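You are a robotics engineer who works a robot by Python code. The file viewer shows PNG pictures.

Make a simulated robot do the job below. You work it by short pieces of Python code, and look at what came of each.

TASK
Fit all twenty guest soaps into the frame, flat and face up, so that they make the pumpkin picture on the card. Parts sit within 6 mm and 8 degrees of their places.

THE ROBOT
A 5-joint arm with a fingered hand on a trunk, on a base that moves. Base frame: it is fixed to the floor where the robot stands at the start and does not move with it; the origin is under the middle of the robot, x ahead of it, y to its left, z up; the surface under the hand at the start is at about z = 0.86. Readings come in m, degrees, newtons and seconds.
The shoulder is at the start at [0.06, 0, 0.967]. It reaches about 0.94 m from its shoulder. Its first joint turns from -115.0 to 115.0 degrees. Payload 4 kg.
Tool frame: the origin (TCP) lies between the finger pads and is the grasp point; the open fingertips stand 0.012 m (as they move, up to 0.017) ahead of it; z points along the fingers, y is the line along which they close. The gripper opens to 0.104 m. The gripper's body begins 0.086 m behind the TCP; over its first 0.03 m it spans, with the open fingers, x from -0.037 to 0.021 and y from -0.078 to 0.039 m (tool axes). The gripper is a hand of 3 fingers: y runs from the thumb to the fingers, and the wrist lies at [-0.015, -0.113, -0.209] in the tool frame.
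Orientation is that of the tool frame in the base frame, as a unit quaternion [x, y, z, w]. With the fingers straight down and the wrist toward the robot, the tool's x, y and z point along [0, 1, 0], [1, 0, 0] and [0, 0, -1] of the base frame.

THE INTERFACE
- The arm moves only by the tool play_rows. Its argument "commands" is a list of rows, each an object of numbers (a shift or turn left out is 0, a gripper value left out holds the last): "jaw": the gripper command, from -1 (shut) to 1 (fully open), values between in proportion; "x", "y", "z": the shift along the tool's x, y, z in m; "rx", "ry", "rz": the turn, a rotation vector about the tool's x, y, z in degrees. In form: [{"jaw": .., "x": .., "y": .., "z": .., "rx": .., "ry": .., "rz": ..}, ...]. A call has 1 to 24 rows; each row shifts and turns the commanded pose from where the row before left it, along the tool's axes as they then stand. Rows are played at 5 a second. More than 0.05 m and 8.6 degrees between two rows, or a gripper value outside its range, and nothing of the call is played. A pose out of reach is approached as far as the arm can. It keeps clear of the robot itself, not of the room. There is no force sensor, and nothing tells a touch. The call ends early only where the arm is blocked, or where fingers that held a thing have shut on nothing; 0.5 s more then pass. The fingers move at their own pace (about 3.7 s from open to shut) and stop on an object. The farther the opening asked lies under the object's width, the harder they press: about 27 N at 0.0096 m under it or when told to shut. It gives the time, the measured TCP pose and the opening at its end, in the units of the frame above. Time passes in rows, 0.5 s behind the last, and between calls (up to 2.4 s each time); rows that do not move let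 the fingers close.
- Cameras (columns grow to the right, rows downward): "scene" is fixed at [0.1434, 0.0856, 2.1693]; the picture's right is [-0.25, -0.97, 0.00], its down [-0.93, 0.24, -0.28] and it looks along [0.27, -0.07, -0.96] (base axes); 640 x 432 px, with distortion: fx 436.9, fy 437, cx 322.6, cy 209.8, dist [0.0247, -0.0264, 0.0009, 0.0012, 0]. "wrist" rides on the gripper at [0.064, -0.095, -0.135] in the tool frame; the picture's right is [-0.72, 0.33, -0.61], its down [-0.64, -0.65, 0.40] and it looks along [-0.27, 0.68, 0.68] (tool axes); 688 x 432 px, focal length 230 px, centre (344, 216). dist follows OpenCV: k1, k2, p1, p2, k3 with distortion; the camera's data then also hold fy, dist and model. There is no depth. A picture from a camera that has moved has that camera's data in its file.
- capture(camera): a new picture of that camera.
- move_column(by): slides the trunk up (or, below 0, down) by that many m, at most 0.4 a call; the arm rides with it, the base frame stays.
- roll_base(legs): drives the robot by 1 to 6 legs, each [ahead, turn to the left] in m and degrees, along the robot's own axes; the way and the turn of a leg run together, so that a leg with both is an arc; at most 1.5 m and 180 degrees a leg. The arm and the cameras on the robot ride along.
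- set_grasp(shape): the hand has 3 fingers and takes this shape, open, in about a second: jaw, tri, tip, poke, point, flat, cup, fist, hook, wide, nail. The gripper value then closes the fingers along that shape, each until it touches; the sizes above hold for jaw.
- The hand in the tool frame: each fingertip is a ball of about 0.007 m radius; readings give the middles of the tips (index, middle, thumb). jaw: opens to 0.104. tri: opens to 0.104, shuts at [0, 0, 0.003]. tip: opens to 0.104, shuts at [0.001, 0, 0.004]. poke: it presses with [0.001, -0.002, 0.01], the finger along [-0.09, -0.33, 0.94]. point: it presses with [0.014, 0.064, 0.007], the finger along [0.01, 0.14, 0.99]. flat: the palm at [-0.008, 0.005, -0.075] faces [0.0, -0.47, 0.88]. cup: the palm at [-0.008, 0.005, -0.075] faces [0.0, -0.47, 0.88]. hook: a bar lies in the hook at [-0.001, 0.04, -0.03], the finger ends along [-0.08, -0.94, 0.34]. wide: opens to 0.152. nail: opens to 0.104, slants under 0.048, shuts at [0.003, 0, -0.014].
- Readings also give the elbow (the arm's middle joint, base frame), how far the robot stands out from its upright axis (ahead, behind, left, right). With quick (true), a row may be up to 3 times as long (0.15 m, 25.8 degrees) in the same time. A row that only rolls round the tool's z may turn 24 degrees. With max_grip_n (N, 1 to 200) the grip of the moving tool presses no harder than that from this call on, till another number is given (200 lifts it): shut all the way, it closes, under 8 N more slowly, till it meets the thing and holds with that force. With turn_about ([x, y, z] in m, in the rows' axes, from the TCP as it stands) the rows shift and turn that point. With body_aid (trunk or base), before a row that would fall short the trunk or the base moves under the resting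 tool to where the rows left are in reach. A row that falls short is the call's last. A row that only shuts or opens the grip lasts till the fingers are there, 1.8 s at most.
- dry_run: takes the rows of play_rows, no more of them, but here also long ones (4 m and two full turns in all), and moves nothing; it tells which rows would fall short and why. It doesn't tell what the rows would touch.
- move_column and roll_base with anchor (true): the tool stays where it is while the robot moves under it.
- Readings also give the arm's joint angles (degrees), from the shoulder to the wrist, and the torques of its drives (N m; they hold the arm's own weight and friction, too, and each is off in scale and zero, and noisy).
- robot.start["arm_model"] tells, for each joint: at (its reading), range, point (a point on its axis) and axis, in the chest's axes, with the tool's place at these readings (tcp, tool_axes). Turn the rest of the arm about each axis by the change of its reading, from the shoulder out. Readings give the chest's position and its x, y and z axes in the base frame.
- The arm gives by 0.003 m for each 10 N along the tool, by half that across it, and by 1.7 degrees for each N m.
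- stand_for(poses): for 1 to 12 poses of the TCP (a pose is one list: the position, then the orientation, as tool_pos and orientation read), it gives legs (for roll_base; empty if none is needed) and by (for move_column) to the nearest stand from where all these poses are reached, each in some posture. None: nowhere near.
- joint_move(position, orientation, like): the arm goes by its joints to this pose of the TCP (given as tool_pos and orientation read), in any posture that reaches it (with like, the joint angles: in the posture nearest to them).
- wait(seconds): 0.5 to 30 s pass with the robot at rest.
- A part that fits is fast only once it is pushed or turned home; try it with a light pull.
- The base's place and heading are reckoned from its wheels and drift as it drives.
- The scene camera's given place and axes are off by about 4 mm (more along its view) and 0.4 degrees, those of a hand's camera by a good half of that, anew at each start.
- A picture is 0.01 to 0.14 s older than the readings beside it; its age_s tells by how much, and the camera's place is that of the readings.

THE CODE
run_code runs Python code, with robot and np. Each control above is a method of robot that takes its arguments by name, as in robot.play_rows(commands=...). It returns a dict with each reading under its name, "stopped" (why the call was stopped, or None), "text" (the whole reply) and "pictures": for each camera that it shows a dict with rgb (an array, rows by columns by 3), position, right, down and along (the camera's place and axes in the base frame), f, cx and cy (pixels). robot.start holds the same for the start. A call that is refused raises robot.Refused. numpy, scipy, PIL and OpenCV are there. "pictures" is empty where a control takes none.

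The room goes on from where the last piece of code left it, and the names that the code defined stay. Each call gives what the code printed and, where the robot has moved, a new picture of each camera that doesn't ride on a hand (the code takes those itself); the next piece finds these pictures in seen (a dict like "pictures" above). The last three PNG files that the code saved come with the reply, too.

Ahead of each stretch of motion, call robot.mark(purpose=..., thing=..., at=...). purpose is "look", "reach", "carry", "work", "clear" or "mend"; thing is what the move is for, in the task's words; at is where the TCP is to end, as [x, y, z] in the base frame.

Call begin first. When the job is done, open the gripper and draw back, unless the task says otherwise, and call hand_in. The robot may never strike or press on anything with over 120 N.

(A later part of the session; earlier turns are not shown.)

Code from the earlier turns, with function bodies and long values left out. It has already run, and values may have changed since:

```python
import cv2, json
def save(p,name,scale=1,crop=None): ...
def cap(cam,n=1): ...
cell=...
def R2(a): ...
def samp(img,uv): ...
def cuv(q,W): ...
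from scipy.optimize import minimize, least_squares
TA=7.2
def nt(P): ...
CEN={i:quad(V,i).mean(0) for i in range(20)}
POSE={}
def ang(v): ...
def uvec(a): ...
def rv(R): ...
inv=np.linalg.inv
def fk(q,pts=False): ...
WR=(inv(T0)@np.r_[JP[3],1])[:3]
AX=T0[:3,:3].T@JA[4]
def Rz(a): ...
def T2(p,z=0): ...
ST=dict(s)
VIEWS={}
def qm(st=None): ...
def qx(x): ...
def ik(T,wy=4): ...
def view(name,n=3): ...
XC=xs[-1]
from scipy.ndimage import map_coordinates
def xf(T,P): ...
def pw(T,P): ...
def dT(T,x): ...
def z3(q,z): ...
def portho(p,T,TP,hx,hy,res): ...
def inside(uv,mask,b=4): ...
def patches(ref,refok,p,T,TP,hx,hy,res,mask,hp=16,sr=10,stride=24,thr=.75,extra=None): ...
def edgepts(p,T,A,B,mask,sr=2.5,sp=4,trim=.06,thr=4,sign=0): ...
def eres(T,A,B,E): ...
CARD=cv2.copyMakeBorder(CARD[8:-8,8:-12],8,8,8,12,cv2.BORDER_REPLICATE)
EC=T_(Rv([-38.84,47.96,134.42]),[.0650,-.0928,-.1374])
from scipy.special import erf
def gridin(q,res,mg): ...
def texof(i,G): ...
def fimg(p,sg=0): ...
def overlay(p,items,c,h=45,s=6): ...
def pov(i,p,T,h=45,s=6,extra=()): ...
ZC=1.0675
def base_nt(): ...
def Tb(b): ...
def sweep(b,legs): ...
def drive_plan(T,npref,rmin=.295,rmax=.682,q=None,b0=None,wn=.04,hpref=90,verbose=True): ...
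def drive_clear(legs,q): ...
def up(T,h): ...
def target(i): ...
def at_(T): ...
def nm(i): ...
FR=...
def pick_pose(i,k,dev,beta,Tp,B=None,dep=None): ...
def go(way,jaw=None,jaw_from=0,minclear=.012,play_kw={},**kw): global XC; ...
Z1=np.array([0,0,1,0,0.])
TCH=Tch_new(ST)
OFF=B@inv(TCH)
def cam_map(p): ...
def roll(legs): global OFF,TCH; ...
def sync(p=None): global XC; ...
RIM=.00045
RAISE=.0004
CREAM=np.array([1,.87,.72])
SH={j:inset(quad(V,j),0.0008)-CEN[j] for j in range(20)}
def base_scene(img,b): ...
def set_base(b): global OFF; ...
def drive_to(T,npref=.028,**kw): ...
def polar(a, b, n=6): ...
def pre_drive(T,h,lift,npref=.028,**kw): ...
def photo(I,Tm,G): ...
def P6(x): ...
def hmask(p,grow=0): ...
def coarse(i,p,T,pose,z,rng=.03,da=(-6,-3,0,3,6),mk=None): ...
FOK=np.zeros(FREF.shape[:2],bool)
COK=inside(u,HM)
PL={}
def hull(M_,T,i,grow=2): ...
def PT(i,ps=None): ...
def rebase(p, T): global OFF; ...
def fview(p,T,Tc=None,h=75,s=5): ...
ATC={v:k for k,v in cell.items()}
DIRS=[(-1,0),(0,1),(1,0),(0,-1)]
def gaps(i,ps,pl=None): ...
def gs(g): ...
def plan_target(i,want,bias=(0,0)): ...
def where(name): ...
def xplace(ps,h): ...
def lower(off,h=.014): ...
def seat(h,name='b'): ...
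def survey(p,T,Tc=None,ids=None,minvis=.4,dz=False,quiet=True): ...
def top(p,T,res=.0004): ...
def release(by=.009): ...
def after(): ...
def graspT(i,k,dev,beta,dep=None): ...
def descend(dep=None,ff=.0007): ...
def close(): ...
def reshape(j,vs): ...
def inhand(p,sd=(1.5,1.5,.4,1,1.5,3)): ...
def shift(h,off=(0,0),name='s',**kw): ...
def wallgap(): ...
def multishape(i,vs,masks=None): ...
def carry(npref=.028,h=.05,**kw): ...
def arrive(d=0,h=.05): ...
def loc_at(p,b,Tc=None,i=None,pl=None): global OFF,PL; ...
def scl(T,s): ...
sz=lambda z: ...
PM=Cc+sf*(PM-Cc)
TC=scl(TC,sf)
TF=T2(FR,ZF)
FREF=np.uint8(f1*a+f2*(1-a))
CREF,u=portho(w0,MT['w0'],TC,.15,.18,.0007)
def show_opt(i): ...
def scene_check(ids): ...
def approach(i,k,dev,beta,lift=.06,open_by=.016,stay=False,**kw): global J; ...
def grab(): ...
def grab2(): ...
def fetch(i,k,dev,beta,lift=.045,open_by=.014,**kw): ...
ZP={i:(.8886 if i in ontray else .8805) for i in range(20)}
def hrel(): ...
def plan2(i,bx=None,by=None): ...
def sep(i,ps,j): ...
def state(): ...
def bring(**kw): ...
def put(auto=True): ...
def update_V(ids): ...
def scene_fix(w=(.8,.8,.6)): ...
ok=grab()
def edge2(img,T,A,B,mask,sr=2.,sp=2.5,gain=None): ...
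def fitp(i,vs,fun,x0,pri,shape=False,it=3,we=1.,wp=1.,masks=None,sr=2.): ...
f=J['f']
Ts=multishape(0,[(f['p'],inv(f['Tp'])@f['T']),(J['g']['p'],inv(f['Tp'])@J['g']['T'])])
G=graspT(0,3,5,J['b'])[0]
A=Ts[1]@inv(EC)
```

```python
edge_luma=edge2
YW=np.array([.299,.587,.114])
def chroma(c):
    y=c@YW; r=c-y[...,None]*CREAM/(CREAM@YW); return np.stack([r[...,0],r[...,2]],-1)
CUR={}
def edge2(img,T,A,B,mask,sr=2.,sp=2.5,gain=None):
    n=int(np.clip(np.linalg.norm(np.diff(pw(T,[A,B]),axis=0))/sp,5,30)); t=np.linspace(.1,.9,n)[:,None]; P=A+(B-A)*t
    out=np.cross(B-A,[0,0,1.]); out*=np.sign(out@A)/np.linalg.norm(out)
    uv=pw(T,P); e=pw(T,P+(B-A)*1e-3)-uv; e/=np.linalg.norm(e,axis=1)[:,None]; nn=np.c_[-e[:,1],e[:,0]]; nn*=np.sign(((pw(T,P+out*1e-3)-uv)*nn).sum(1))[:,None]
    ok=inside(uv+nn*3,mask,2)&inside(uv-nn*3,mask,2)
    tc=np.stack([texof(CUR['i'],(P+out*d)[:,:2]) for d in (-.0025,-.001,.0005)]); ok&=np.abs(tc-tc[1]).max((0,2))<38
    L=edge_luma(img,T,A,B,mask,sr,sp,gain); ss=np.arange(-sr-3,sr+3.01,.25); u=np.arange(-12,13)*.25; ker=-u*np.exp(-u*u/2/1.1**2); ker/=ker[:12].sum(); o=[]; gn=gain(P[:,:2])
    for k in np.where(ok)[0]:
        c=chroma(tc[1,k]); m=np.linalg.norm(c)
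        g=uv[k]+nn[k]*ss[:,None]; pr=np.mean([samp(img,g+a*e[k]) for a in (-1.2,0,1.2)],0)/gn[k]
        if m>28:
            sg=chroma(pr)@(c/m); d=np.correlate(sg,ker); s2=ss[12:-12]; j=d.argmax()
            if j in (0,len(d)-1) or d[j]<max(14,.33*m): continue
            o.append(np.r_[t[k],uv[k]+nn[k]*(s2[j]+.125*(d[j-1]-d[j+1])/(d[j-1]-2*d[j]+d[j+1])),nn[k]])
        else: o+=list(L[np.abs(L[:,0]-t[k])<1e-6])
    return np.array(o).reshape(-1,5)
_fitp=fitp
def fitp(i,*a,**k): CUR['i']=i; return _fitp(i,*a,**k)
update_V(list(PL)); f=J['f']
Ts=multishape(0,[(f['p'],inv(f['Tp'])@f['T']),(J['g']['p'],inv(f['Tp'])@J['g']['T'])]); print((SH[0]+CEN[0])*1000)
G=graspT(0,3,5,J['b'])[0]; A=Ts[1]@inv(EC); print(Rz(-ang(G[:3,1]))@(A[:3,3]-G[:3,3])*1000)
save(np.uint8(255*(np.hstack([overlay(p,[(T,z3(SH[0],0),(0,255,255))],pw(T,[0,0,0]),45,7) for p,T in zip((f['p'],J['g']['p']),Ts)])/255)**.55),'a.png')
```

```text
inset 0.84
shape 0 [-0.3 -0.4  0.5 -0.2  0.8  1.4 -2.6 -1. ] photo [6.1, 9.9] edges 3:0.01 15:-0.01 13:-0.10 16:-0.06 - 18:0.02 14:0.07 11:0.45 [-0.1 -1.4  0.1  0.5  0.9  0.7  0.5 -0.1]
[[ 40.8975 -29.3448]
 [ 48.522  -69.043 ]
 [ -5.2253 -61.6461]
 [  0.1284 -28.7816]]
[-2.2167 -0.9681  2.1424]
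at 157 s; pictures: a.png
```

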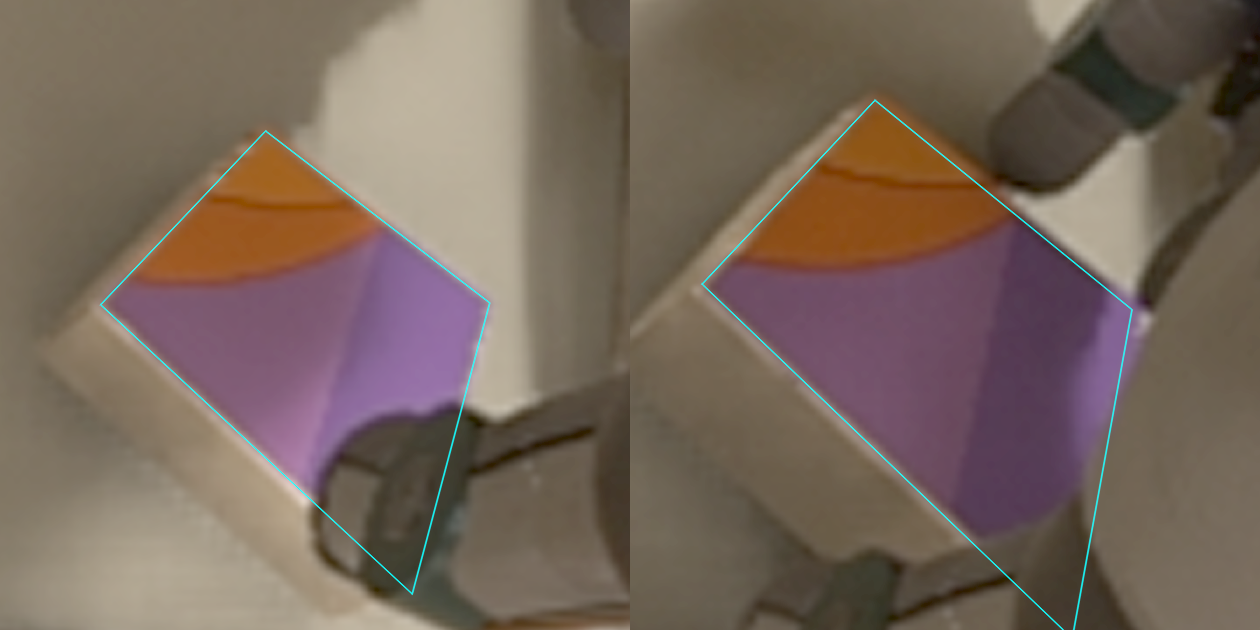

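```python
g=J['g']; Tc0=inv(f['Tp'])@g['T']; ims=[]
for wp in (.1,.35):
    fun=lambda x:[inv(P6([x[0],x[1],x[2],0,0,x[3]]))@Tc0]
    x,q,info=fitp(0,[g['p']],fun,np.zeros(4),lambda x:x/[3,3,1,3],wp=wp); print(x,info)
    A=fun(x)[0]@inv(EC); print(Rz(-ang(G[:3,1]))@(A[:3,3]-G[:3,3])*1000)
    ims.append(overlay(g['p'],[(fun(x)[0],z3(SH[0],0),(0,255,255))],pw(Tc0,[0,0,0]),40,5))
a=portho(g['p'],fun(x)[0],np.eye(4),.03,.03,.00015)[0][:400,:400]; X,Y=np.meshgrid(.03-.00015*np.arange(400),.03-.00015*np.arange(400),indexing='ij'); b=np.uint8(samp(CARD,cuv(np.stack([X,Y],-1)+CEN[0],.22)))
save(np.uint8(255*(np.hstack(ims+[a,b])/255)**.55),'a.png')
```

```text
[ 0.2239 -0.6408  0.8884 -0.7511] photo [10.1] edges - 18:-0.01 14:-0.01 14:-0.07 sd [0.14 0.41 0.67 0.3 ]
[-0.2314 -1.515  -1.3825]
[ 0.3399 -0.2312  0.1835 -0.7464] photo [10.0] edges - 18:-0.01 14:0.00 14:-0.23 sd [0.13 0.34 0.57 0.27]
[-0.6414 -1.3994 -0.6776]
at 157 s; pictures: a.png
```

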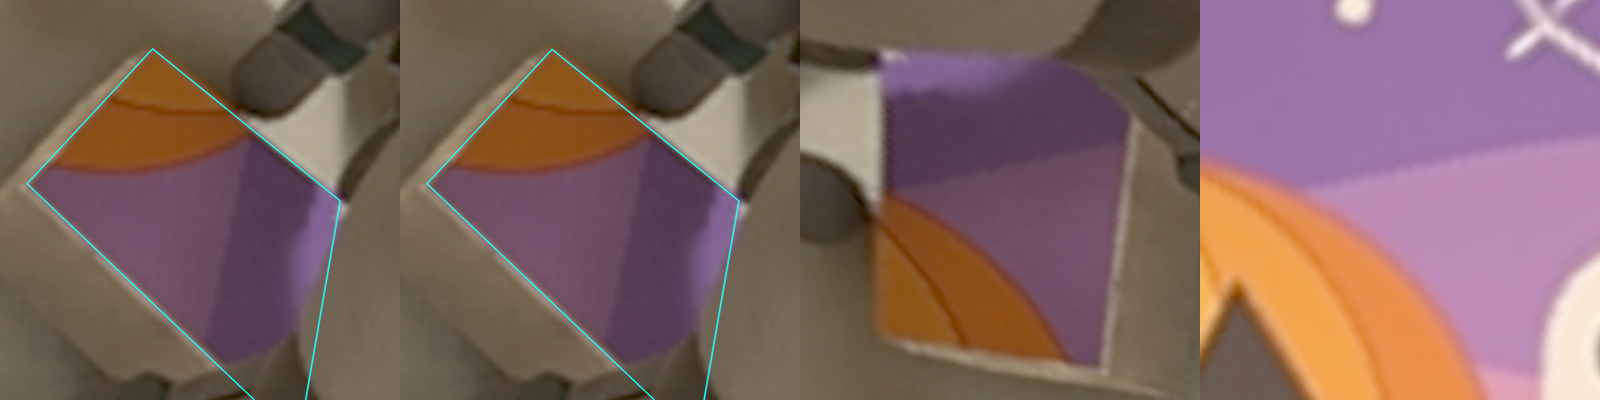

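```python
def fitp(i,*a,**k): CUR['i']=i; k.setdefault('wp',.45); return _fitp(i,*a,**k)
def check_grasp():
    i=J['i']; f=J['f']; p=view('g%d'%i); T=cam_map(p); Tp=f['Tp']; ps0=np.r_[Tp[:2,3],ang(Tp[:3,0])]; z=(Tp[2,3]+ZP[i])/2
    c,ps=coarse(i,p,T,ps0,z,.008,(0,))
    fun=lambda x:[inv(T2(ps+x[:3]*[.001,.001,1],z+x[3]/1000))@T]
    x,q,info=fitp(i,[p],fun,np.zeros(4),lambda x:x/[10,10,10,.5]); G=graspT(i,J['k'],J['dev'],J['b'],J['dep'])[0]
    A=fun(x)[0]@inv(EC); e=Rz(-ang(G[:3,1]))@(A[:3,3]-G[:3,3])*1000
    print('at grasp cost %.1f'%c,ps-ps0,x.round(2),info.split(' sd')[0],'\n tool off (along, across, up) mm',e.round(1),'rot',rv(A[:3,:3]@G[:3,:3].T).round(1))
    J['g']=dict(p=p,T=T,Tc=fun(x)[0],c=c,e=e); save(pov(i,p,fun(x)[0],55,5),'a.png'); return c<40 and abs(e[:2]).max()<3
def survey(p,T,Tc=None,ids=None,minvis=.4,dz=False,quiet=True):
    m=hmask(p,2)
    if Tc is not None: hull(m,Tc,J['i'],1)
    o=[]
    for j in (ids or list(PL)):
        vis=inside(pw(inv(PT(j))@T,z3(gridin(SH[j],.002,0),0)),m).mean()
        if vis<minvis: continue
        fun=lambda x:[inv(PT(j,PL[j]+x[:3]*[.001,.001,1])@P6([0,0,x[3],x[4],x[5],0]))@T]
        x,q,info=fitp(j,[p],fun,np.zeros(6),lambda x:x/([1.5,1.5,2,3,3,3] if dz else [1.,1.,1.,.01,.01,.01]),masks=[m],it=2,sr=1.,we=.6,wp=.7)
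        if not dz: PL[j]=PL[j]+x[:3]*[.001,.001,1]*(1 if (vis>.8 or abs(x[:2]).max()>.8 or j==J['i']) else .5)
        if dz or abs(x[:2]).max()>.45 or abs(x[2])>.9: o.append('%d:%s'%(j,np.round(x[:6 if dz else 3],1)))
        else: o.append(str(j))
    print('survey',' '.join(o))
print(check_grasp()); ok=close(); print(ok)
if ok: bring()
```

```text
at grasp cost 15.6 [ 0.    -0.001  0.   ] [-0.16  0.65 -0.63 -0.25] photo [10.0] edges - 18:0.00 14:0.01 15:0.01 
 tool off (along, across, up) mm [-0.8 -1.4 -0.5] rot [ 0.1 -0.2  0.6]
True
held cost 18.4 [ 0.001 -0.002  0.   ] [-0.16  0.62  0.06  0.27  0.06  1.42] photo [10.2] edges - 10:-0.06 14:0.02 8:-0.53 sd [0.08 0.15 0.19 0.27 0.28 0.33] 
 tip depth [5.4 2.6] from faces [5.3 5.8] width 0.0328 0.0377
True
legs [[0.0, 12.954], [-0.568, 0.0]] end [ 0.02  -0.164 88.   ] a 7.1 r 0.373
drawn in by 0.0
go 11 rows clear [0.014 0.049 0.302 0.868] err [-0.4 -0.7  1.1 -0.1 -0. ] w 0.0325
in hand [ 0.47  0.33 -0.08 -0.39 -1.92 -0.73] photo [10.7] edges - 10:-0.05 12:0.00 8:0.18 w 0.0325 -0.058 tq [ -0.02 -11.8   -7.47  -0.42  -0.03]
legs [[0.0, 12.954], [-0.586, 0.0]] end [ 0.019 -0.181 88.   ] a 9.0 r 0.374
rolled [[0.0, 12.954]] odo [ 0.0009  0.0002 12.4653] base [ 0.0396  0.4054 87.9471] t 162.8
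scene base [ 0.0398  0.4049 87.948 ] diff [ 0.0003 -0.0006  0.0008] sd 0.24 109
legs [[-0.585, 2.0]] end [ 0.029 -0.18  89.948] a 9.0 r 0.366
rolled [[-0.585, 2.0]] odo [-0.5886 -0.0141  2.2754] base [ 0.0333 -0.1838 90.3026] t 166.1
scene base [ 0.0302 -0.1857 90.5957] diff [-0.0031 -0.0019  0.2931] sd 0.28 74
in hand [-0.05 -0.13 -0.03  0.71  1.75  0.01] photo [9.0] edges - 10:-0.08 15:0.05 9:0.06 w 0.0325 -0.058 tq [  0.91 -12.14  -7.58  -0.38  -0.1 ]
loc [ 0.01 -1.15  0.29 -0.02  0.09  0.21] 206:0.03 126:0.06 18:0.14 12:0.05 50:1.01 47:0.05 16:0.05 2:0.18 - 19:0.02 sd [0.07 0.15 0.1  0.03 0.02 0.02]
base [ 0.0312 -0.1878 90.6846]
tilt left [ 0.64 -3.52  0.15] [ 81.  17. 127.  -0.  10.]
survey 15 7 12:[ 0.2 -0.   1.2] 13:[ 0.5 -0.1 -0.4] 18:[ 0.6 -0.1  0.2] 14:[0.4 0.1 1. ]
state 15:[-0.6  0.3  0.7] 7:[ 0.1 -1.3 -0. ] 12:[ 0.  -0.2  0.2] 13:[0.9 0.7 0. ] 18:[-0.   1.6 -0.3] 14:[ 0.2 -0.3  0.4]
nominal N(1.2,1.4) L(1.4,1.1) yaw 0.1 target N(-0.4,0.5) L(0.1,0.1)
way in [3.2 2.7] N(2.7,3.6) L(2.8,2.8)
at 166 s; pictures: scene, b.png, a.png
```

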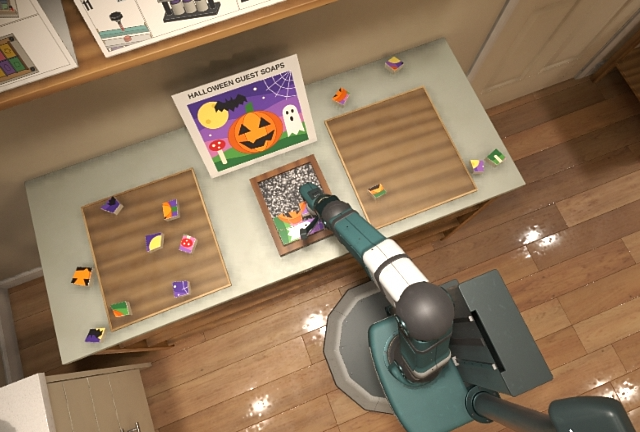

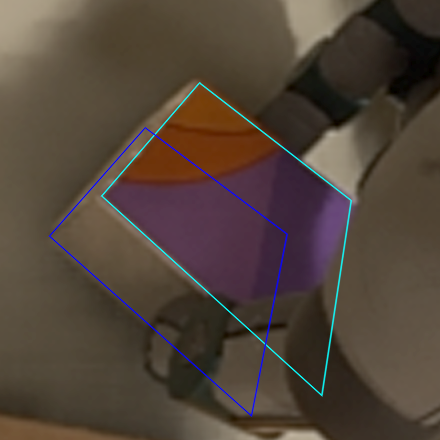

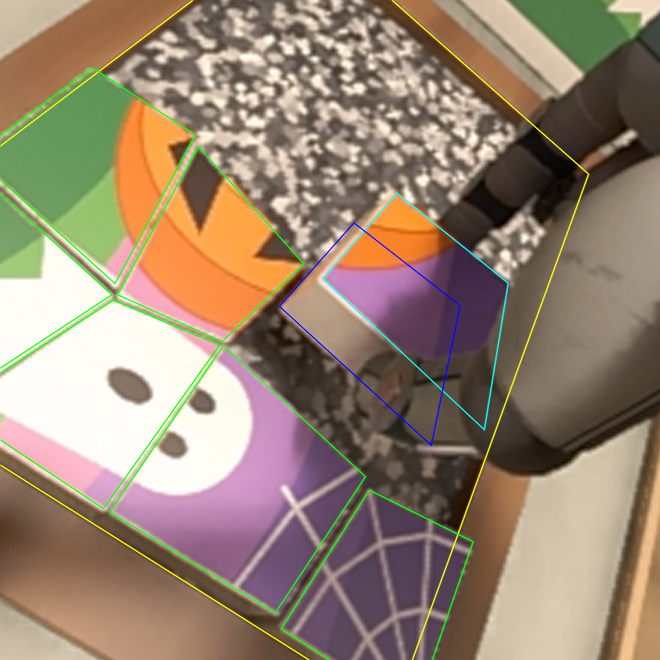

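```python
import inspect
def loc(p,Tc=None,big=False,extra={}):
    T0_=cam_map(p); T=T0_.copy(); m0=hmask(p,4)
    if Tc is not None: hull(m0,Tc,J['i'])
    x=np.zeros(6)
    for it,sr in enumerate(([40] if big else [])+[14,6,5]):
        m1=m0.copy()
        for j,ps in {**PL,**extra}.items(): hull(m1,inv(PT(j,ps))@T,j,3)
        m2=m1.copy()
        for k in range(4): cv2.fillPoly(m2,[np.int32(np.clip(pw(T,PM[[k,(k+1)%4,4+(k+1)%4,4+k]]),-3000,3000))],1)
        X1,U1=patches(FREF,FOK,p,T,TF,.1,.122,.0005,m2,hp=12,sr=sr,stride=16,thr=.7); X2,U2=patches(CREF,COK,p,T,TC,.15,.18,.0007,m1,sr=sr,stride=28,thr=.8)
        ed=[(PM[b+k],PM[b+(k+1)%4],b) for b in (0,4) for k in range(4)]
        ed=[(A,B,edgepts(p,T,A,B,m1,sr=1.5 if sr<10 else 4,sp=6)) for A,B,b in ed if b==4 or ((A+B)[:2]/2-FR[:2])@(T[:2,3]-A[:2])<0] if sr<20 else []
        def f(x,parts=False):
            Tn=dT(T0_,x); o=[(pw(Tn,X1)-U1).ravel(),(pw(Tn,X2)-U2).ravel()]+[eres(Tn,A,B,E) for A,B,E in ed]
            return o if parts else np.r_[np.concatenate(o)/(.3 if sr<10 else 1.5),x/[30,30,1.,.2,.2,3]]
        r=least_squares(f,x,loss='soft_l1' if it==0 else 'cauchy'); x=r.x; T=dT(T0_,x)
    o=f(x,True); e=np.concatenate(o[2:])
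    print('loc',x.round(2),' '.join('%d:%.2f'%(len(e),np.median(abs(e))) if len(e) else '-' for e in o[:2]+[e]),'sd',np.sqrt(np.diag(inv(r.jac.T@r.jac+1e-6*np.eye(6))))[:3].round(2))
    return T
inhand.__defaults__=((.8,.8,.3,.25,.25,1.2),)
p=VIEWS['p0']; inhand(p); T=loc(p,J['Tcn']); rebase(p,T); J['last']=(p,T); print(ik(inv(OFF@TCH)@target(0)@J['Tcn']@inv(EC))[1])
put()
```

```text
in hand [ 0.02 -0.05  0.09  0.18  0.09 -0.16] photo [9.0] edges - 10:-0.14 14:0.10 7:-0.31 w 0.0325 -0.058 tq [  0.91 -12.14  -7.58  -0.38  -0.1 ]
loc [ 0.22  0.11  0.29 -0.03  0.09 -0.01] 294:0.03 126:0.05 114:0.06 sd [0.07 0.15 0.11]
[ 0.332  -1.9246  0.0842]
go 3 rows clear [0.187 0.366 0.776 0.905] err [ 0.6  0.1  2.  -0.2  0.1] w 0.0325
in hand [ 0.03  0.08  0.11  0.47 -0.19  0.32] photo [9.5] edges - 10:-0.09 14:0.06 8:-0.11 w 0.0325 -0.058 tq [  0.97 -13.48  -6.63  -0.55  -0.1 ]
loc [ 0.66 -0.14 -0.77 -0.07  0.18 -0.09] 304:0.03 102:0.06 122:0.06 sd [0.06 0.14 0.08]
soap: off target [3.25 3.07 0.48] height 16.6 tilt [ 1.4 -0.1] N(3.3,3.7) L(2.9,2.7)
go 2 rows clear [0.188 0.369 0.775 0.904] err [-1.2 -0.2 -0.2  0.3 -0.1] w 0.0325
in hand [0.03 0.05 0.1  0.53 0.32 0.78] photo [9.4] edges - 10:-0.09 14:0.16 8:-0.06 w 0.0325 -0.058 tq [  0.46 -12.38  -6.99  -0.47  -0.08]
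loc [ 0.31  0.63 -0.05 -0.04  0.12  0.07] 300:0.03 98:0.06 119:0.06 sd [0.06 0.14 0.08]
soap: off target [0.61 0.29 0.51] height 13.7 tilt [2.4 0.5] N(0.2,0.6) L(0.8,0.5)
loc [ 0.24  0.   -0.07 -0.04  0.11  0.  ] 304:0.03 98:0.06 120:0.07 sd [0.06 0.14 0.08]
survey 0:[ 0.1  0.7 -0.8 -1.9  0.4 -0.5]
survey 15:[-0.3 -0.8 -0.4] 7 12 13 18 14 0
placed 0 cost 21 from target [ 2.28 -0.14 -0.23] from nominal [ 1.18 -1.04 -0.15] N(0.7,1.3) L(2.2,2.4) w 0.0418
state 15:[-0.8 -0.5  0.3] 7:[ 0.  -1.3  0.1] 12:[ 0.1 -0.1  0.1] 13:[1.1 0.8 0.1] 18:[-0.1  1.6 -0.3] 14:[ 0.2 -0.3  0.5] 0:[ 1.2 -1.  -0.2]
at 169 s; pictures: scene, a.png
```

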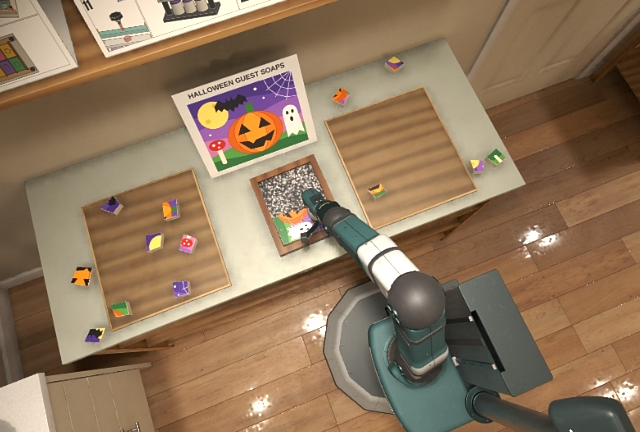

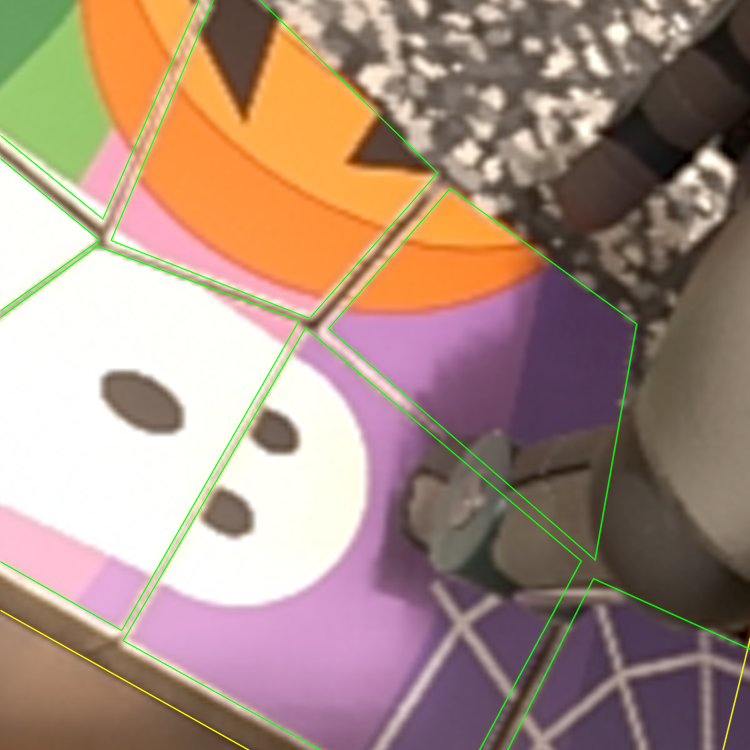

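```python
x,q=reshape(0,[(VIEWS['r0'],J['last'][1],None,0)]); SH[0]=q; PL[0]=PL[0]+x[:3]*[.001,.001,1]
update_V(list(PL)); scene_check([j for j in range(20) if j not in PL])
x,b,w=pick_pose(6,3,-4,-19,T2(POSE[6],ZP[6])); print(b,qx(x))
ok=fetch(6,3,-4,b,stay=True); print(ok)
if ok: bring()
```

```text
0 [-0.0456  0.0229  0.0257 -0.123 ] photo [8.3] edges 1:-0.03 9:-0.02 14:0.03 18:-0.01 sd [0.22 0.34 0.41 0.47] [ 0.1  0.1  0.1  0.3  0.1  0.1  0.1 -0.1]
inset 0.92
scene change {1: 1, 2: 1, 3: 2, 4: 2, 5: 1, 6: 2, 8: 2, 9: 2, 10: 1, 11: 1, 16: 0, 17: 2, 19: 4}
-20.04327669369512 [ 37.0216  40.6882  90.7169   7.2149 -31.2249]
go 14 rows clear [0.188 0.357 0.355 0.902] err [-1.3 -0.2  1.  -0.1 -0.1] w 0.0549
find 6 cost 12.2 vis 1.00 [-0.002 -0.005  0.   ] [-0.4626 -0.148  -0.9778 -0.0198] photo [8.6] edges 17:-0.01 13:-0.00 15:0.07 14:-0.05 sd [0.36 0.24 0.14 0.52] [ 0.2  1.5  0.5  0.6  0.5 -0.2  0.6  0. ]
lean -20.6 w 0.0433 [-0.0032  0.0027 -0.0605 -0.1271 -0.6957] [ 37.  40.  92.   6. -32.]
go 4 rows clear [0.333 0.487 0.356 0.876] err [2.4 0.4 0.9 0.  0.2] w 0.0549
torques [  0.04 -19.91  -7.78  -0.53  -0.03] [  0.92 -19.64  -7.71  -0.5   -0.11]
at grasp cost 22.2 [0. 0. 0.] [ 0.06  0.35 -0.29 -0.36] photo [11.1] edges - 7:0.14 17:0.09 13:0.07 
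 tool off (along, across, up) mm [1.9 0.9 0.6] rot [0.  0.1 0.3]
shape 6 [-0.  -0.  -0.  -0.1  0.1  0.1 -0.2 -0.1] photo [8.6, 11.2] edges 17:0.00 14:-0.02 15:0.02 14:-0.03 - 7:0.08 16:0.04 13:0.16 [ 0.   0.4  0.1  0.   0.2  0.  -0.  -0.2]
held cost 23.6 [-0.001  0.002  0.   ] [ 0.4   0.03 -0.    0.05  0.1  -0.87] photo [11.4] edges - 3:0.18 16:0.09 5:-0.20 sd [0.17 0.18 0.19 0.19 0.21 0.17] 
 tip depth [3.3 2.1] from faces [4.6 6. ] width 0.039 0.0433
True
legs [[0.205, -2.0]] end [ 0.033  0.018 88.656] a -16.4 r 0.365
drawn in by 0.0
go 21 rows clear [0.142 0.31  0.357 0.877] err [ 2.  -0.1  0.4 -0.1  0.2] w 0.0376
in hand [-0.39 -0.39  0.02  0.13 -0.17  0.05] photo [8.8] edges - 3:-0.38 16:-0.06 6:0.16 w 0.0376 -0.0579 tq [  0.86 -12.22  -7.54  -0.4   -0.11]
legs [[0.205, -2.0]] end [ 0.032  0.017 88.656] a -16.4 r 0.366
rolled [[0.205, -2.0]] odo [ 0.2071 -0.0016 -2.0405] base [ 0.0306  0.0196 88.5436] t 182.0
scene base [ 0.0319  0.0203 88.6024] diff [0.0013 0.0007 0.0588] sd 0.31 65
in hand [-0.22 -0.25 -0.06  0.11 -0.08 -0.04] photo [11.3] edges - 3:0.23 16:0.01 5:-0.16 w 0.0376 -0.0579 tq [  0.68 -12.08  -7.22  -0.49  -0.12]
loc [ 0.46  0.17 -0.45 -0.15  0.06  0.11] 456:0.03 110:0.04 150:0.11 sd [0.06 0.16 0.09]
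base [ 0.032   0.0193 88.6863]
tilt left [ 0.05  0.2  -0.01] [105.  17. 129.  -7. -32.]
survey 15 7 12 13 18 14 0
state 15:[-0.8 -0.5  0.2] 7:[ 0.  -1.2 -0.1] 12:[-0.  -0.2  0.3] 13:[1.1 0.9 0. ] 18:[-0.1  1.7 -0.4] 14:[ 0.3 -0.2  0.6] 0:[ 1.1 -1.  -0.1]
nominal R(1.6,1.4) N(1.3,1.0) L(1.3,1.6) yaw -0.2 target R(1.9,1.7) N(1.7,1.4) L(0.0,0.2)
way in [2.5 1.8] R(-0.6,-0.8) N(3.1,2.8) L(2.8,3.0)
at 182 s; pictures: scene, b.png, a.png
```

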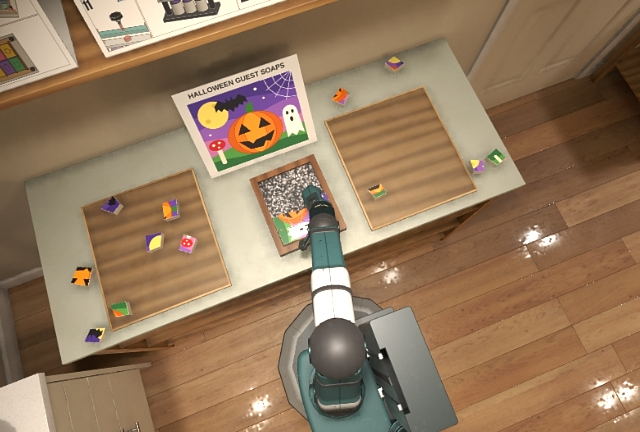

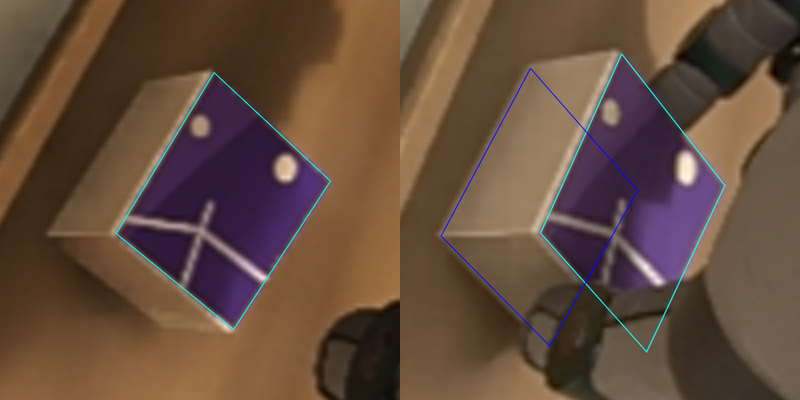

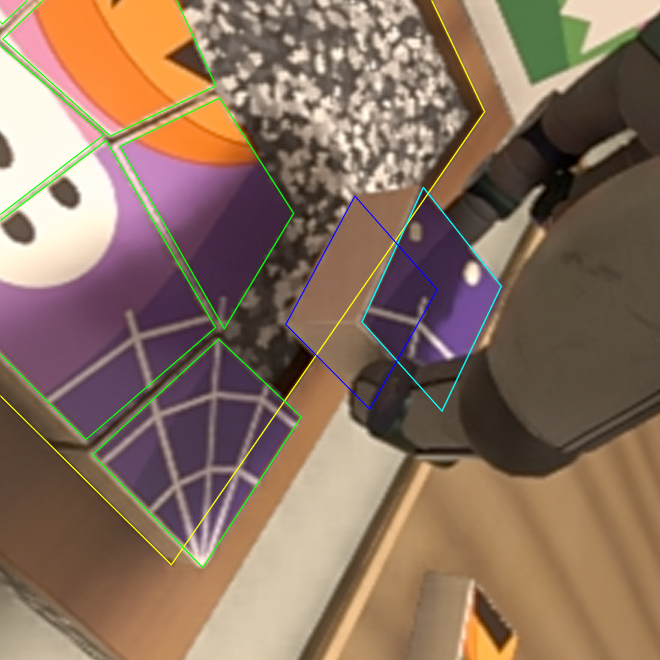

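```python
plan2(6,-.7,-1.6); put()
```

```text
nominal R(1.6,1.4) N(1.3,1.0) L(1.3,1.6) yaw -0.2 target R(2.3,2.1) N(1.1,0.7) L(-0.5,-0.3)
way in [2.9 2.4] R(-0.6,-0.8) N(3.1,2.8) L(2.8,3.0)
go 3 rows clear [0.188 0.371 0.686 0.906] err [-0.3 -0.3  0.1 -0.3 -0.3] w 0.0376
in hand [-0.04 -0.09 -0.19  0.37  0.27  0.21] photo [11.3] edges - 3:-0.20 16:0.12 5:-0.11 w 0.0376 -0.0579 tq [  0.3  -12.99  -6.94  -0.39  -0.02]
loc [-0.31 -0.04 -1.07 -0.1   0.17 -0.04] 430:0.04 100:0.05 163:0.14 sd [0.06 0.13 0.07]
soap: off target [3.63 2.28 0.38] height 14.0 tilt [-0.2 -0.3] R(-1.1,-1.6) N(3.0,2.4) L(3.6,3.6)
go 1 rows clear [0.189 0.372 0.686 0.905] err [-0.2 -0.6  1.   0.1  0.2] w 0.0376
in hand [ 0.49  0.08  0.17 -0.05 -0.22  1.38] photo [11.4] edges - 3:0.20 15:0.07 4:-0.31 w 0.0376 -0.0579 tq [  0.44 -12.29  -6.76  -0.4   -0.03]
loc [ 0.27  0.34 -0.9  -0.12  0.19  0.06] 426:0.04 98:0.05 160:0.15 sd [0.06 0.13 0.07]
soap: off target [0.79 0.62 1.08] height 13.3 tilt [0.  0.4] R(2.0,1.0) N(1.9,0.9) L(0.8,0.2)
loc [ 0.52  0.24 -0.92 -0.12  0.13  0.01] 432:0.04 100:0.05 167:0.14 sd [0.06 0.13 0.07]
survey 6:[ 0.6 -0.4 -1.6 -0.4  0.   0.1]
survey 15 7 12 13 18 14 0:[-0.7  0.   0.3] 6:[ 0.2 -0.7 -1.6]
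placed 6 cost 20 from target [ 1.03 -0.08 -0.48] from nominal [ 0.33 -1.68 -0.67] R(1.1,1.2) N(0.6,0.6) L(0.9,1.7) w 0.0482
state 15:[-0.9 -0.4  0.2] 7:[-0.1 -1.2 -0.1] 12:[-0.  -0.1  0.3] 13:[ 0.8  0.9 -0.3] 18:[-0.1  1.7 -0.4] 14:[ 0.3 -0.2  0.6] 0:[ 0.3 -1.   0.2] 6:[ 0.3 -1.7 -0.7]
at 185 s; pictures: scene, a.png
```

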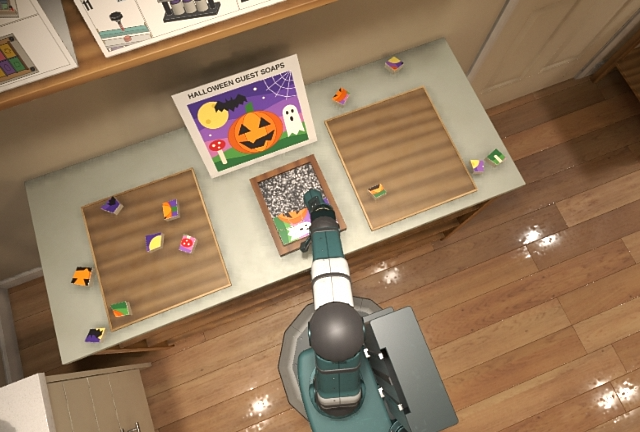

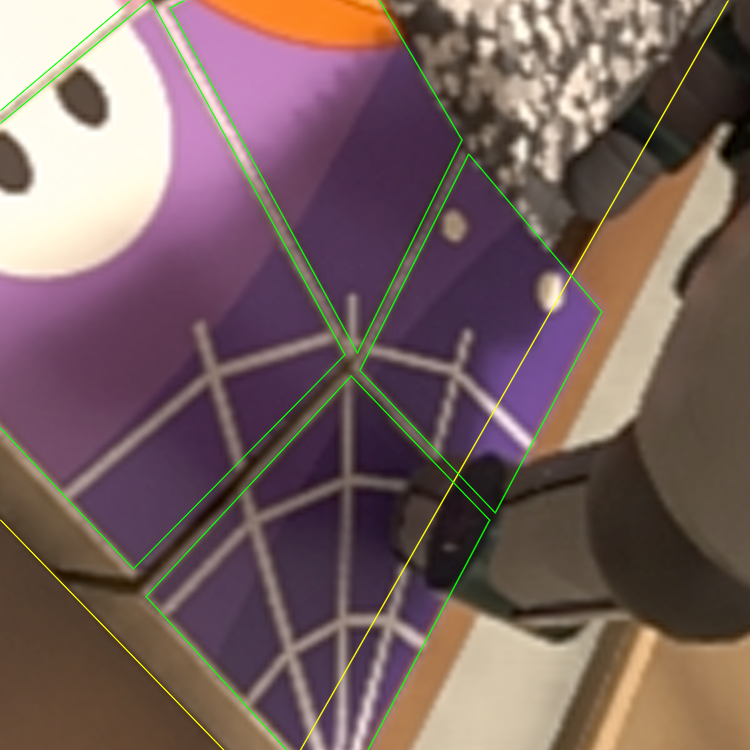

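```python
update_V(list(PL)); show_opt(1)
ok=fetch(1,2,-4,-22); print(ok)
```

```text
inset 0.93
1 (0, 2) c9.6 k2 dev-5 b-24 w0.040 wedge10 | n0.04 t0.46 h90 a2 r0.58 - | n0.03 t-0.76 h65 a53 r0.67 -
legs [[0.404, 2.0]] end [ 0.034  0.423 90.717] a 4.6 r 0.590
drawn in by 0.06
go 9 rows clear [0.043 0.194 0.673 0.905] err [-0.9 -0.2  0.6  0.1 -0.2] w 0.0531
legs [[0.404, 2.0]] end [ 0.034  0.423 90.717] a 4.6 r 0.590
rolled [[0.404, 2.0]] odo [0.4085 0.0092 1.6849] base [ 0.0312  0.4277 90.4605] t 190.0
scene base [ 0.0366  0.4311 90.4604] diff [ 0.0054  0.0034 -0.0001] sd 0.27 106
lean -22.579695007244112 offset [-0.0001 -0.0576 -0.0651 -0.3078 -0.5185]
go 3 rows clear [0.284 0.137 0.255 0.932] err [-0.   0.7 -0.6  0.3  0.2] w 0.0531
find 1 cost 11.6 vis 1.00 [-0.003 -0.002 -3.   ] [ 0.1055  0.0488  0.7653 -0.2374] photo [5.9] edges 12:-0.04 21:-0.03 18:-0.06 14:0.06 sd [0.63 0.19 0.47 0.66] [-0.1  0.2  0.5  0.7 -0.7 -0.1  0.  -0.9]
lean -20.6 w 0.0409 [-0.0014  0.0024 -0.0543  0.5923  2.4492] [ 87.  48.  78.  13. -32.]
go 4 rows clear [0.281 0.137 0.256 0.876] err [ 0.2 -0.7  1.7 -0.4 -0.3] w 0.0531
torques [  0.59 -21.82  -8.05  -0.45  -0.11] [  0.59 -21.66  -7.94  -0.41  -0.09]
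at grasp cost 14.4 [0.001 0.    0.   ] [ 0.26  0.15 -1.45 -0.17] photo [5.4] edges 4:-0.07 23:0.03 12:0.21 - 
 tool off (along, across, up) mm [-0.5  0.5  0.9] rot [0.4 0.1 1.7]
shape 1 [-0.1  0.1 -0.1 -0.2 -0.2  0.3 -0.3  0.2] photo [6.0, 5.3] edges 12:-0.04 21:-0.04 18:-0.08 14:0.04 4:-0.02 23:0.02 11:0.05 - [-0.   0.1  0.1 -0.5  0.3  0.3 -0.3 -0.1]
held cost 15.0 [0. 0. 0.] [ 0.67  0.   -0.03 -0.04 -0.08  1.02] photo [6.0] edges - 23:-0.05 9:0.01 - sd [0.21 0.23 0.19 0.23 0.27 0.41] 
 tip depth [3. 2.] from faces [3.1 6.2] width 0.0358 0.0409
True
at 194 s; pictures: scene, a.png
```

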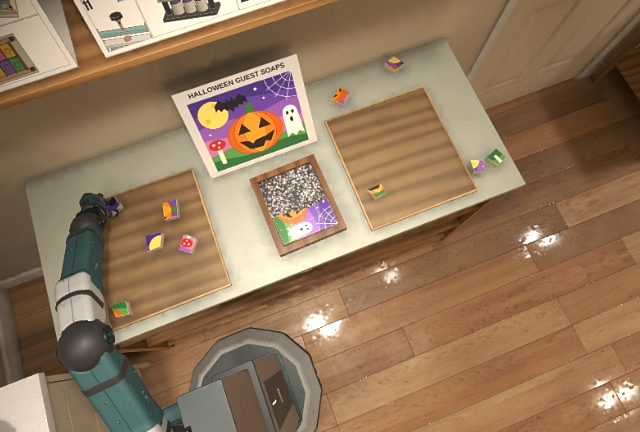

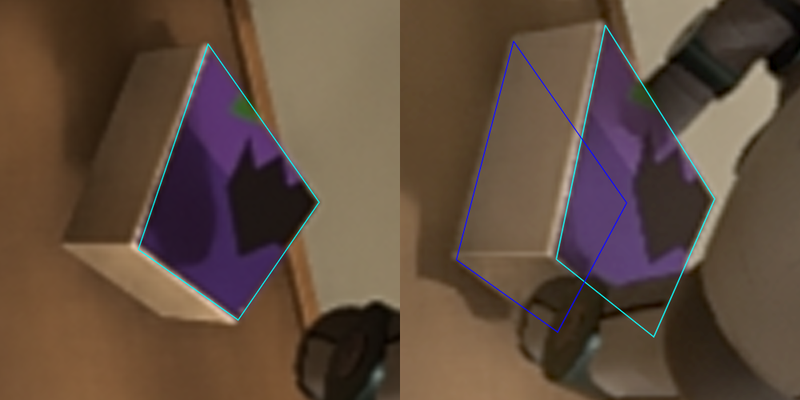

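```python
def via_x(xh,j1,r):
    w=fk(qx(xh),True)[1][3]; v=w[:2]-[.06,0]; o=xh[:2]-w[:2]; a=-j1-ang(v)
    return np.r_[np.array([.06,0])+r*uvec(-j1)+R2(a)@o,xh[2:]]
def carry(npref=.028,h=.05,via=None,**kw):
    i=J['i']; G=J['Tc']@inv(EC); Tt=target(i)@G; sync()
    if via is None: way,d=pre_drive(Tt,h,.07,npref,**kw)
    else:
        legs,b=drive_plan(Tt,npref,wn=.015,**kw); x=via_x(ik(inv(Tb(b))@up(Tt,h))[0],*via); x1=XC+.07*Z1; d=1
        way=[x1]+(polar(x1,x) if abs(x[4]-x1[4])>90 or abs(qx(x)[0]-qx(x1)[0])>30 else [x]); c=drive_clear(legs,qx(x)); print('drive clear',c); assert c.min()>.03
    robot.mark(purpose='carry',thing=nm(i),at=at_(Tt))
    go(way,minclear=.002); p=view('l%d'%i); Tc,x=inhand(p)
    assert abs(x[:3]).max()<3 and abs(x[3:]).max()<5 and ST['gripper_width']>J['w']-.01
    Tt=target(i)@inv(P6(x*.5))@G; drive_to(Tt,npref,**kw); arrive(d,h)
def arrive(d=0,h=.05):
    i=J['i']
    if d>0:
        sync(); x=ik(inv(OFF@TCH)@up(target(i)@J['Tcn']@inv(EC),h))[0]; go(polar(XC,x) if abs(qx(x)[0]-qx(XC)[0])>40 else [x])
    p=view('p%d'%i); Tc,x=inhand(p); T=loc(p,Tc,True); rebase(p,T); J['last']=(p,T); print('base',base_nt())
    x,e=ik(inv(OFF@TCH)@target(i)@Tc@inv(EC)); print('tilt left',e.round(2),qx(x).round(0)); save(fview(p,T,Tc,110,3),'a.png')
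BX={0:.4,1:.8,2:1.1,3:.3}
bring(via=(72,.40),rmax=.675)
```

```text
Traceback (most recent call last):
  File "code69", line 22, in <module>
    bring(via=(72,.40),rmax=.675)
    ~~~~~^^^^^^^^^^^^^^^^^^^^^^^^
  File "code55", line 16, in bring
    Image.open('a.png').save('b.png'); carry(**kw); p,T=J['last']; survey(p,T,J['Tcn']); state(); plan2(J['i'])
                                       ~~~~~^^^^^^
  File "code69", line 9, in carry
    legs,b=drive_plan(Tt,npref,wn=.015,**kw); x=via_x(ik(inv(Tb(b))@up(Tt,h))[0],*via); x1=XC+.07*Z1; d=1
           ~~~~~~~~~~^^^^^^^^^^^^^^^^^^^^^^^
  File "code16", line 54, in drive_plan
    raise RuntimeError('no stand')
RuntimeError: no stand
at 194 s; pictures: b.png
```

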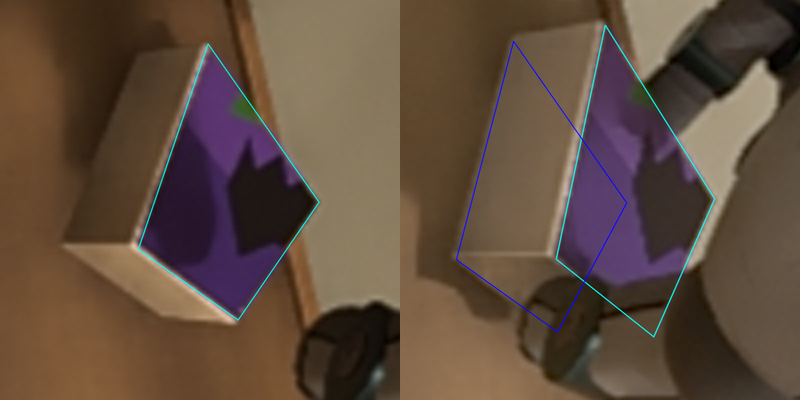

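```python
Tt=target(1)@J['Tc']@inv(EC); w=nt(xf(Tt,WR)); a=ang(Tt[:3,:3]@AX)-TA; print(w,a,base_nt(),xf(Tt,WR)[2]-ZC)
for n in (.03,.04,.05):
    for h in (0,30,45):
        r=(w[0]-n-.06*uvec(h)[0])/uvec(a)[0]; print(n,h,round(r,3),w[1]-r*uvec(a)[1]-.06*uvec(h)[1])
```

```text
[ 0.4727 -0.1744] 57.94423361856407 [ 0.0355  0.4304 90.4604] 0.03530444519673881
0.03 0 0.721 -0.7855993246700628
0.03 30 0.736 -0.8284357568553233
0.03 45 0.754 -0.8560885437983817
0.04 0 0.702 -0.7696305856356277
0.04 30 0.717 -0.8124670178208884
0.04 45 0.735 -0.8401198047639467
0.05 0 0.683 -0.7536618466011927
0.05 30 0.699 -0.7964982787864533
0.05 45 0.717 -0.8241510657295117
at 194 s; pictures: none, as the robot has not moved
```

```python
i=1; sync(); x1=XC+.07*Z1; x=via_x(x1,76,.42)
b0=base_nt(); legs=[[float(-.765-b0[1]),-1.0]]; print(sweep(b0,legs)[-1],drive_clear(legs,qx(x)))
robot.mark(purpose='carry',thing=nm(i),at=at_(Tt))
go([x1,x]); Tc,xx=inhand(view('l1')); assert abs(xx[:3]).max()<2
roll(legs); scene_fix(); inhand(view('m1'))
```

```text
[ 0.0347 -0.765  89.4604] [0.1535 0.3211 0.1898]
go 8 rows clear [0.281 0.139 0.166 0.877] err [-0.6 -0.7 -0.6  0.1 -0. ] w 0.0356
in hand [ 0.09 -0.35 -0.08  0.16  0.09 -1.18] photo [6.0] edges - 23:-0.04 9:0.08 - w 0.0356 -0.0585 tq [  0.19 -14.03  -7.79  -0.4   -0.01]
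rolled [[-1.195, -1.0]] odo [-1.18    0.0074 -1.2838] base [ 0.0373 -0.7496 89.1317] t 201.9
scene base [ 0.033  -0.7563 89.4609] diff [-0.0044 -0.0067  0.3291] sd 0.24 151
in hand [ 0.08  0.15 -0.01 -0.12 -0.11  0.7 ] photo [7.2] edges - 22:-0.01 8:-0.24 - w 0.0356 -0.0585 tq [  1.   -14.35  -7.76  -0.44  -0.1 ]
at 202 s; pictures: scene
```

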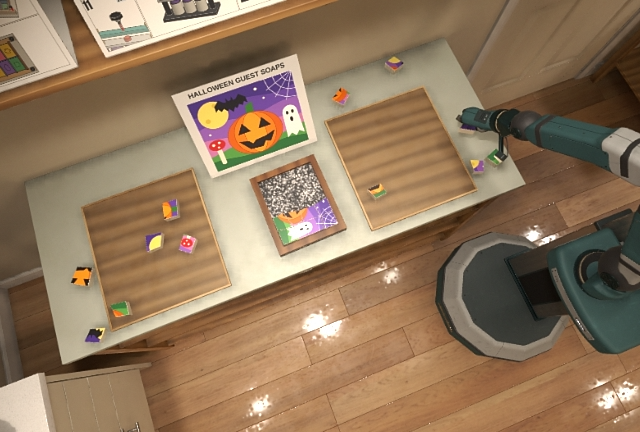

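```python
legs=[[.027,-80.]]; b=sweep(base_nt(),legs)[-1]; print(b,ik(inv(Tb(b))@Tt)[1],qx(ik(inv(Tb(b))@up(Tt,.05))[0]),drive_clear(legs,qm()))
roll(legs); scene_fix(); arrive(1)
p,T=J['last']; survey(p,T,J['Tcn']); state(); plan2(1)
```

```text
[ 0.05   -0.7361  9.3292] [-0.6055 -0.6545 -0.0472] [-47.5842  58.459   46.7042  32.8234 -33.6684] [0.4426 0.2801 1.3662]
rolled [[0.027, -80.0]] odo [  0.0196  -0.0157 -77.3831] base [ 0.0503 -0.7356  9.2377] t 205.9
scene base [ 0.0492 -0.737   9.5951] diff [-0.0012 -0.0014  0.3574] sd 0.26 129
go 39 rows clear [0.084 0.079 0.843 0.941] err [ 0.3 -0.1 -0.1  0.2 -0.2] w 0.0348
in hand [-0.29  1.05 -0.14 -0.39 -0.03  0.01] photo [7.2] edges - 23:0.16 6:0.30 - w 0.0348 -0.0585 tq [  0.3  -24.69  -8.94  -0.44  -0.05]
loc [-0.9   1.55 -0.35 -0.17 -0.05  0.28] 114:0.05 24:0.09 91:0.06 sd [0.18 0.18 0.31]
base [ 0.0516 -0.7372  9.7282]
tilt left [-0.31 -0.33 -0.02] [-47.  61.  50.  26. -33.]
survey 15 7 12 13 18 14 0 6
state 15:[-0.9 -0.5  0.1] 7:[-0.  -1.2  0.1] 12:[-0.  -0.2  0. ] 13:[ 0.6  0.9 -0.1] 18:[-0.5  1.6 -0.1] 14:[ 0.  -0.3  0.7] 0:[ 0.2 -1.1  0.3] 6:[ 0.3 -1.7 -0.6]
nominal R(2.1,1.4) N(1.0,1.5) yaw -0.0 target R(1.7,1.0) N(1.6,1.6)
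way in [1.3 1.5] R(0.4,-0.3) N(2.8,2.8)
at 215 s; pictures: scene, a.png
```

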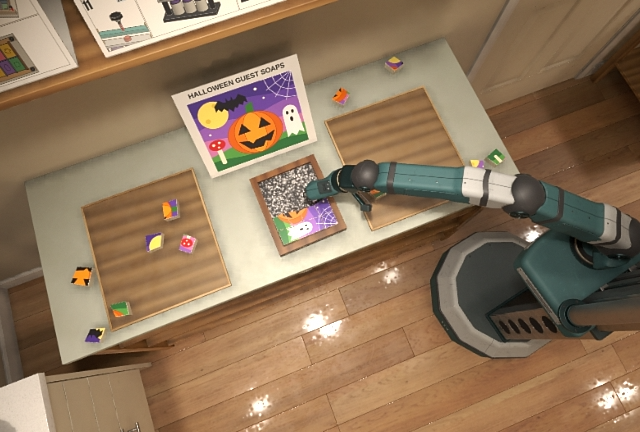

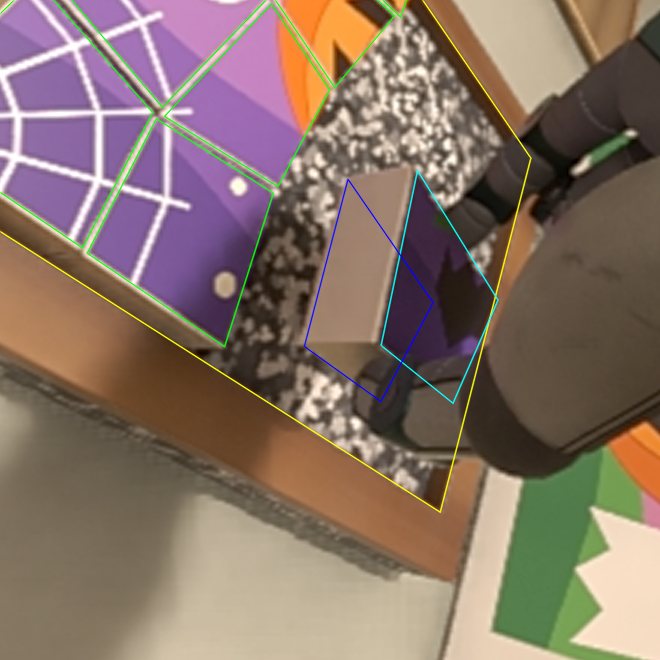

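```python
def put(auto=True):
    h=hrel(); h1=max(h,.0118) if len([k for k in range(4) if (cell[J['i']][0]+DIRS[k][0],cell[J['i']][1]+DIRS[k][1]) not in ATC]) else h
    lower(J['off'],max(h+.0025,.014)); e=shift(h1)
    if abs(e[:2]).max()>1.3 or wallgap()<.8 or J['h']>h1+.002: e=shift(h1,name='t')
    if not(auto and abs(e[:2]).max()<1.6 and abs(e[2])<2.5 and wallgap()>.7): print('CHECK before release',h); return
    if h<.009:
        e=shift(h+.0003,name='b')
        if J['h']>h+.0025: print('CHECK height'); return
    release(.005); state()
plan2(1,0.1,-1.6); J['off']=np.array([0,2.6]); put()
```

```text
nominal R(2.1,1.4) N(1.0,1.5) yaw -0.0 target R(2.0,1.3) N(1.3,1.4)
way in [1.6 1.8] R(0.4,-0.3) N(2.8,2.8)
go 3 rows clear [0.179 0.374 0.841 0.905] err [-0.1  0.6  0.2 -0.1  0.5] w 0.0348
in hand [-0.1   0.32  0.15 -1.26 -0.48 -0.36] photo [6.4] edges - 23:0.13 6:0.80 - w 0.0348 -0.0585 tq [  0.67 -24.92  -8.94  -0.48  -0.07]
loc [-0.25 -0.08 -0.59 -0.22 -0.02  0.07] 70:0.07 20:0.10 26:0.13 sd [0.3  0.3  0.69]
soap: off target [-0.26  1.14 -0.7 ] height 13.1 tilt [-0.5  0.6] R(2.0,1.7) N(2.3,2.9)
go 1 rows clear [0.18  0.375 0.843 0.903] err [ 0.5  0.1  0.7  0.1 -0.5] w 0.0348
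in hand [-0.13  0.31  0.22 -1.03 -0.02  0.16] photo [6.4] edges - 23:0.10 8:0.42 - w 0.0348 -0.0585 tq [  0.44 -25.26  -8.64  -0.57  -0.1 ]
loc [-0.65  0.82 -0.12 -0.22  0.   -0.12] 64:0.05 22:0.13 25:0.11 sd [0.33 0.56 0.61]
soap: off target [-0.53  0.3   0.75] height 11.5 tilt [-0.  -0.7] R(2.7,1.6) N(2.0,1.4)
go 3 rows clear [0.178 0.376 0.843 0.891] err [ 0.4 -0.5  2.  -0.3 -0.2] w 0.0348
in hand [-0.06  0.22  0.09 -0.85 -0.5  -0.49] photo [6.5] edges - 23:0.04 3:0.15 - w 0.0348 -0.0585 tq [  0.51 -24.93  -8.5   -0.59  -0.1 ]
loc [ 0.06  0.9  -1.04 -0.24 -0.09 -0.02] 52:0.05 20:0.15 20:0.09 sd [0.37 0.63 0.74]
soap: off target [ 0.09  1.03 -0.52] height 1.1 tilt [-0.4 -0.5] R(1.7,1.3) N(2.2,2.6)
loc [-0.3   0.64 -1.14 -0.17 -0.1  -0.05] 42:0.05 20:0.11 20:0.09 sd [0.44 0.79 0.75]
survey 1:[-1.   2.2  0.6 -1.2 -1.5 -0.5]
survey 15 7 12 13 18 14 0 6 1
placed 1 cost 20 from target [ 0.98 -0.68 -0.4 ] from nominal [ 1.08 -2.28 -0.41] R(0.9,0.4) N(0.8,1.0) w 0.0453
state 15:[-1.1 -0.6  0.1] 7:[-0.4 -1.3 -0.1] 12:[-0.1 -0.2 -0. ] 13:[ 0.7  1.1 -0.2] 18:[-0.2  1.3  0.3] 14:[-0.1 -0.3  0.5] 0:[ 0.1 -1.2  0.1] 6:[ 0.1 -2.1 -0.7] 1:[ 1.1 -2.3 -0.4]
at 218 s; pictures: scene, a.png
```

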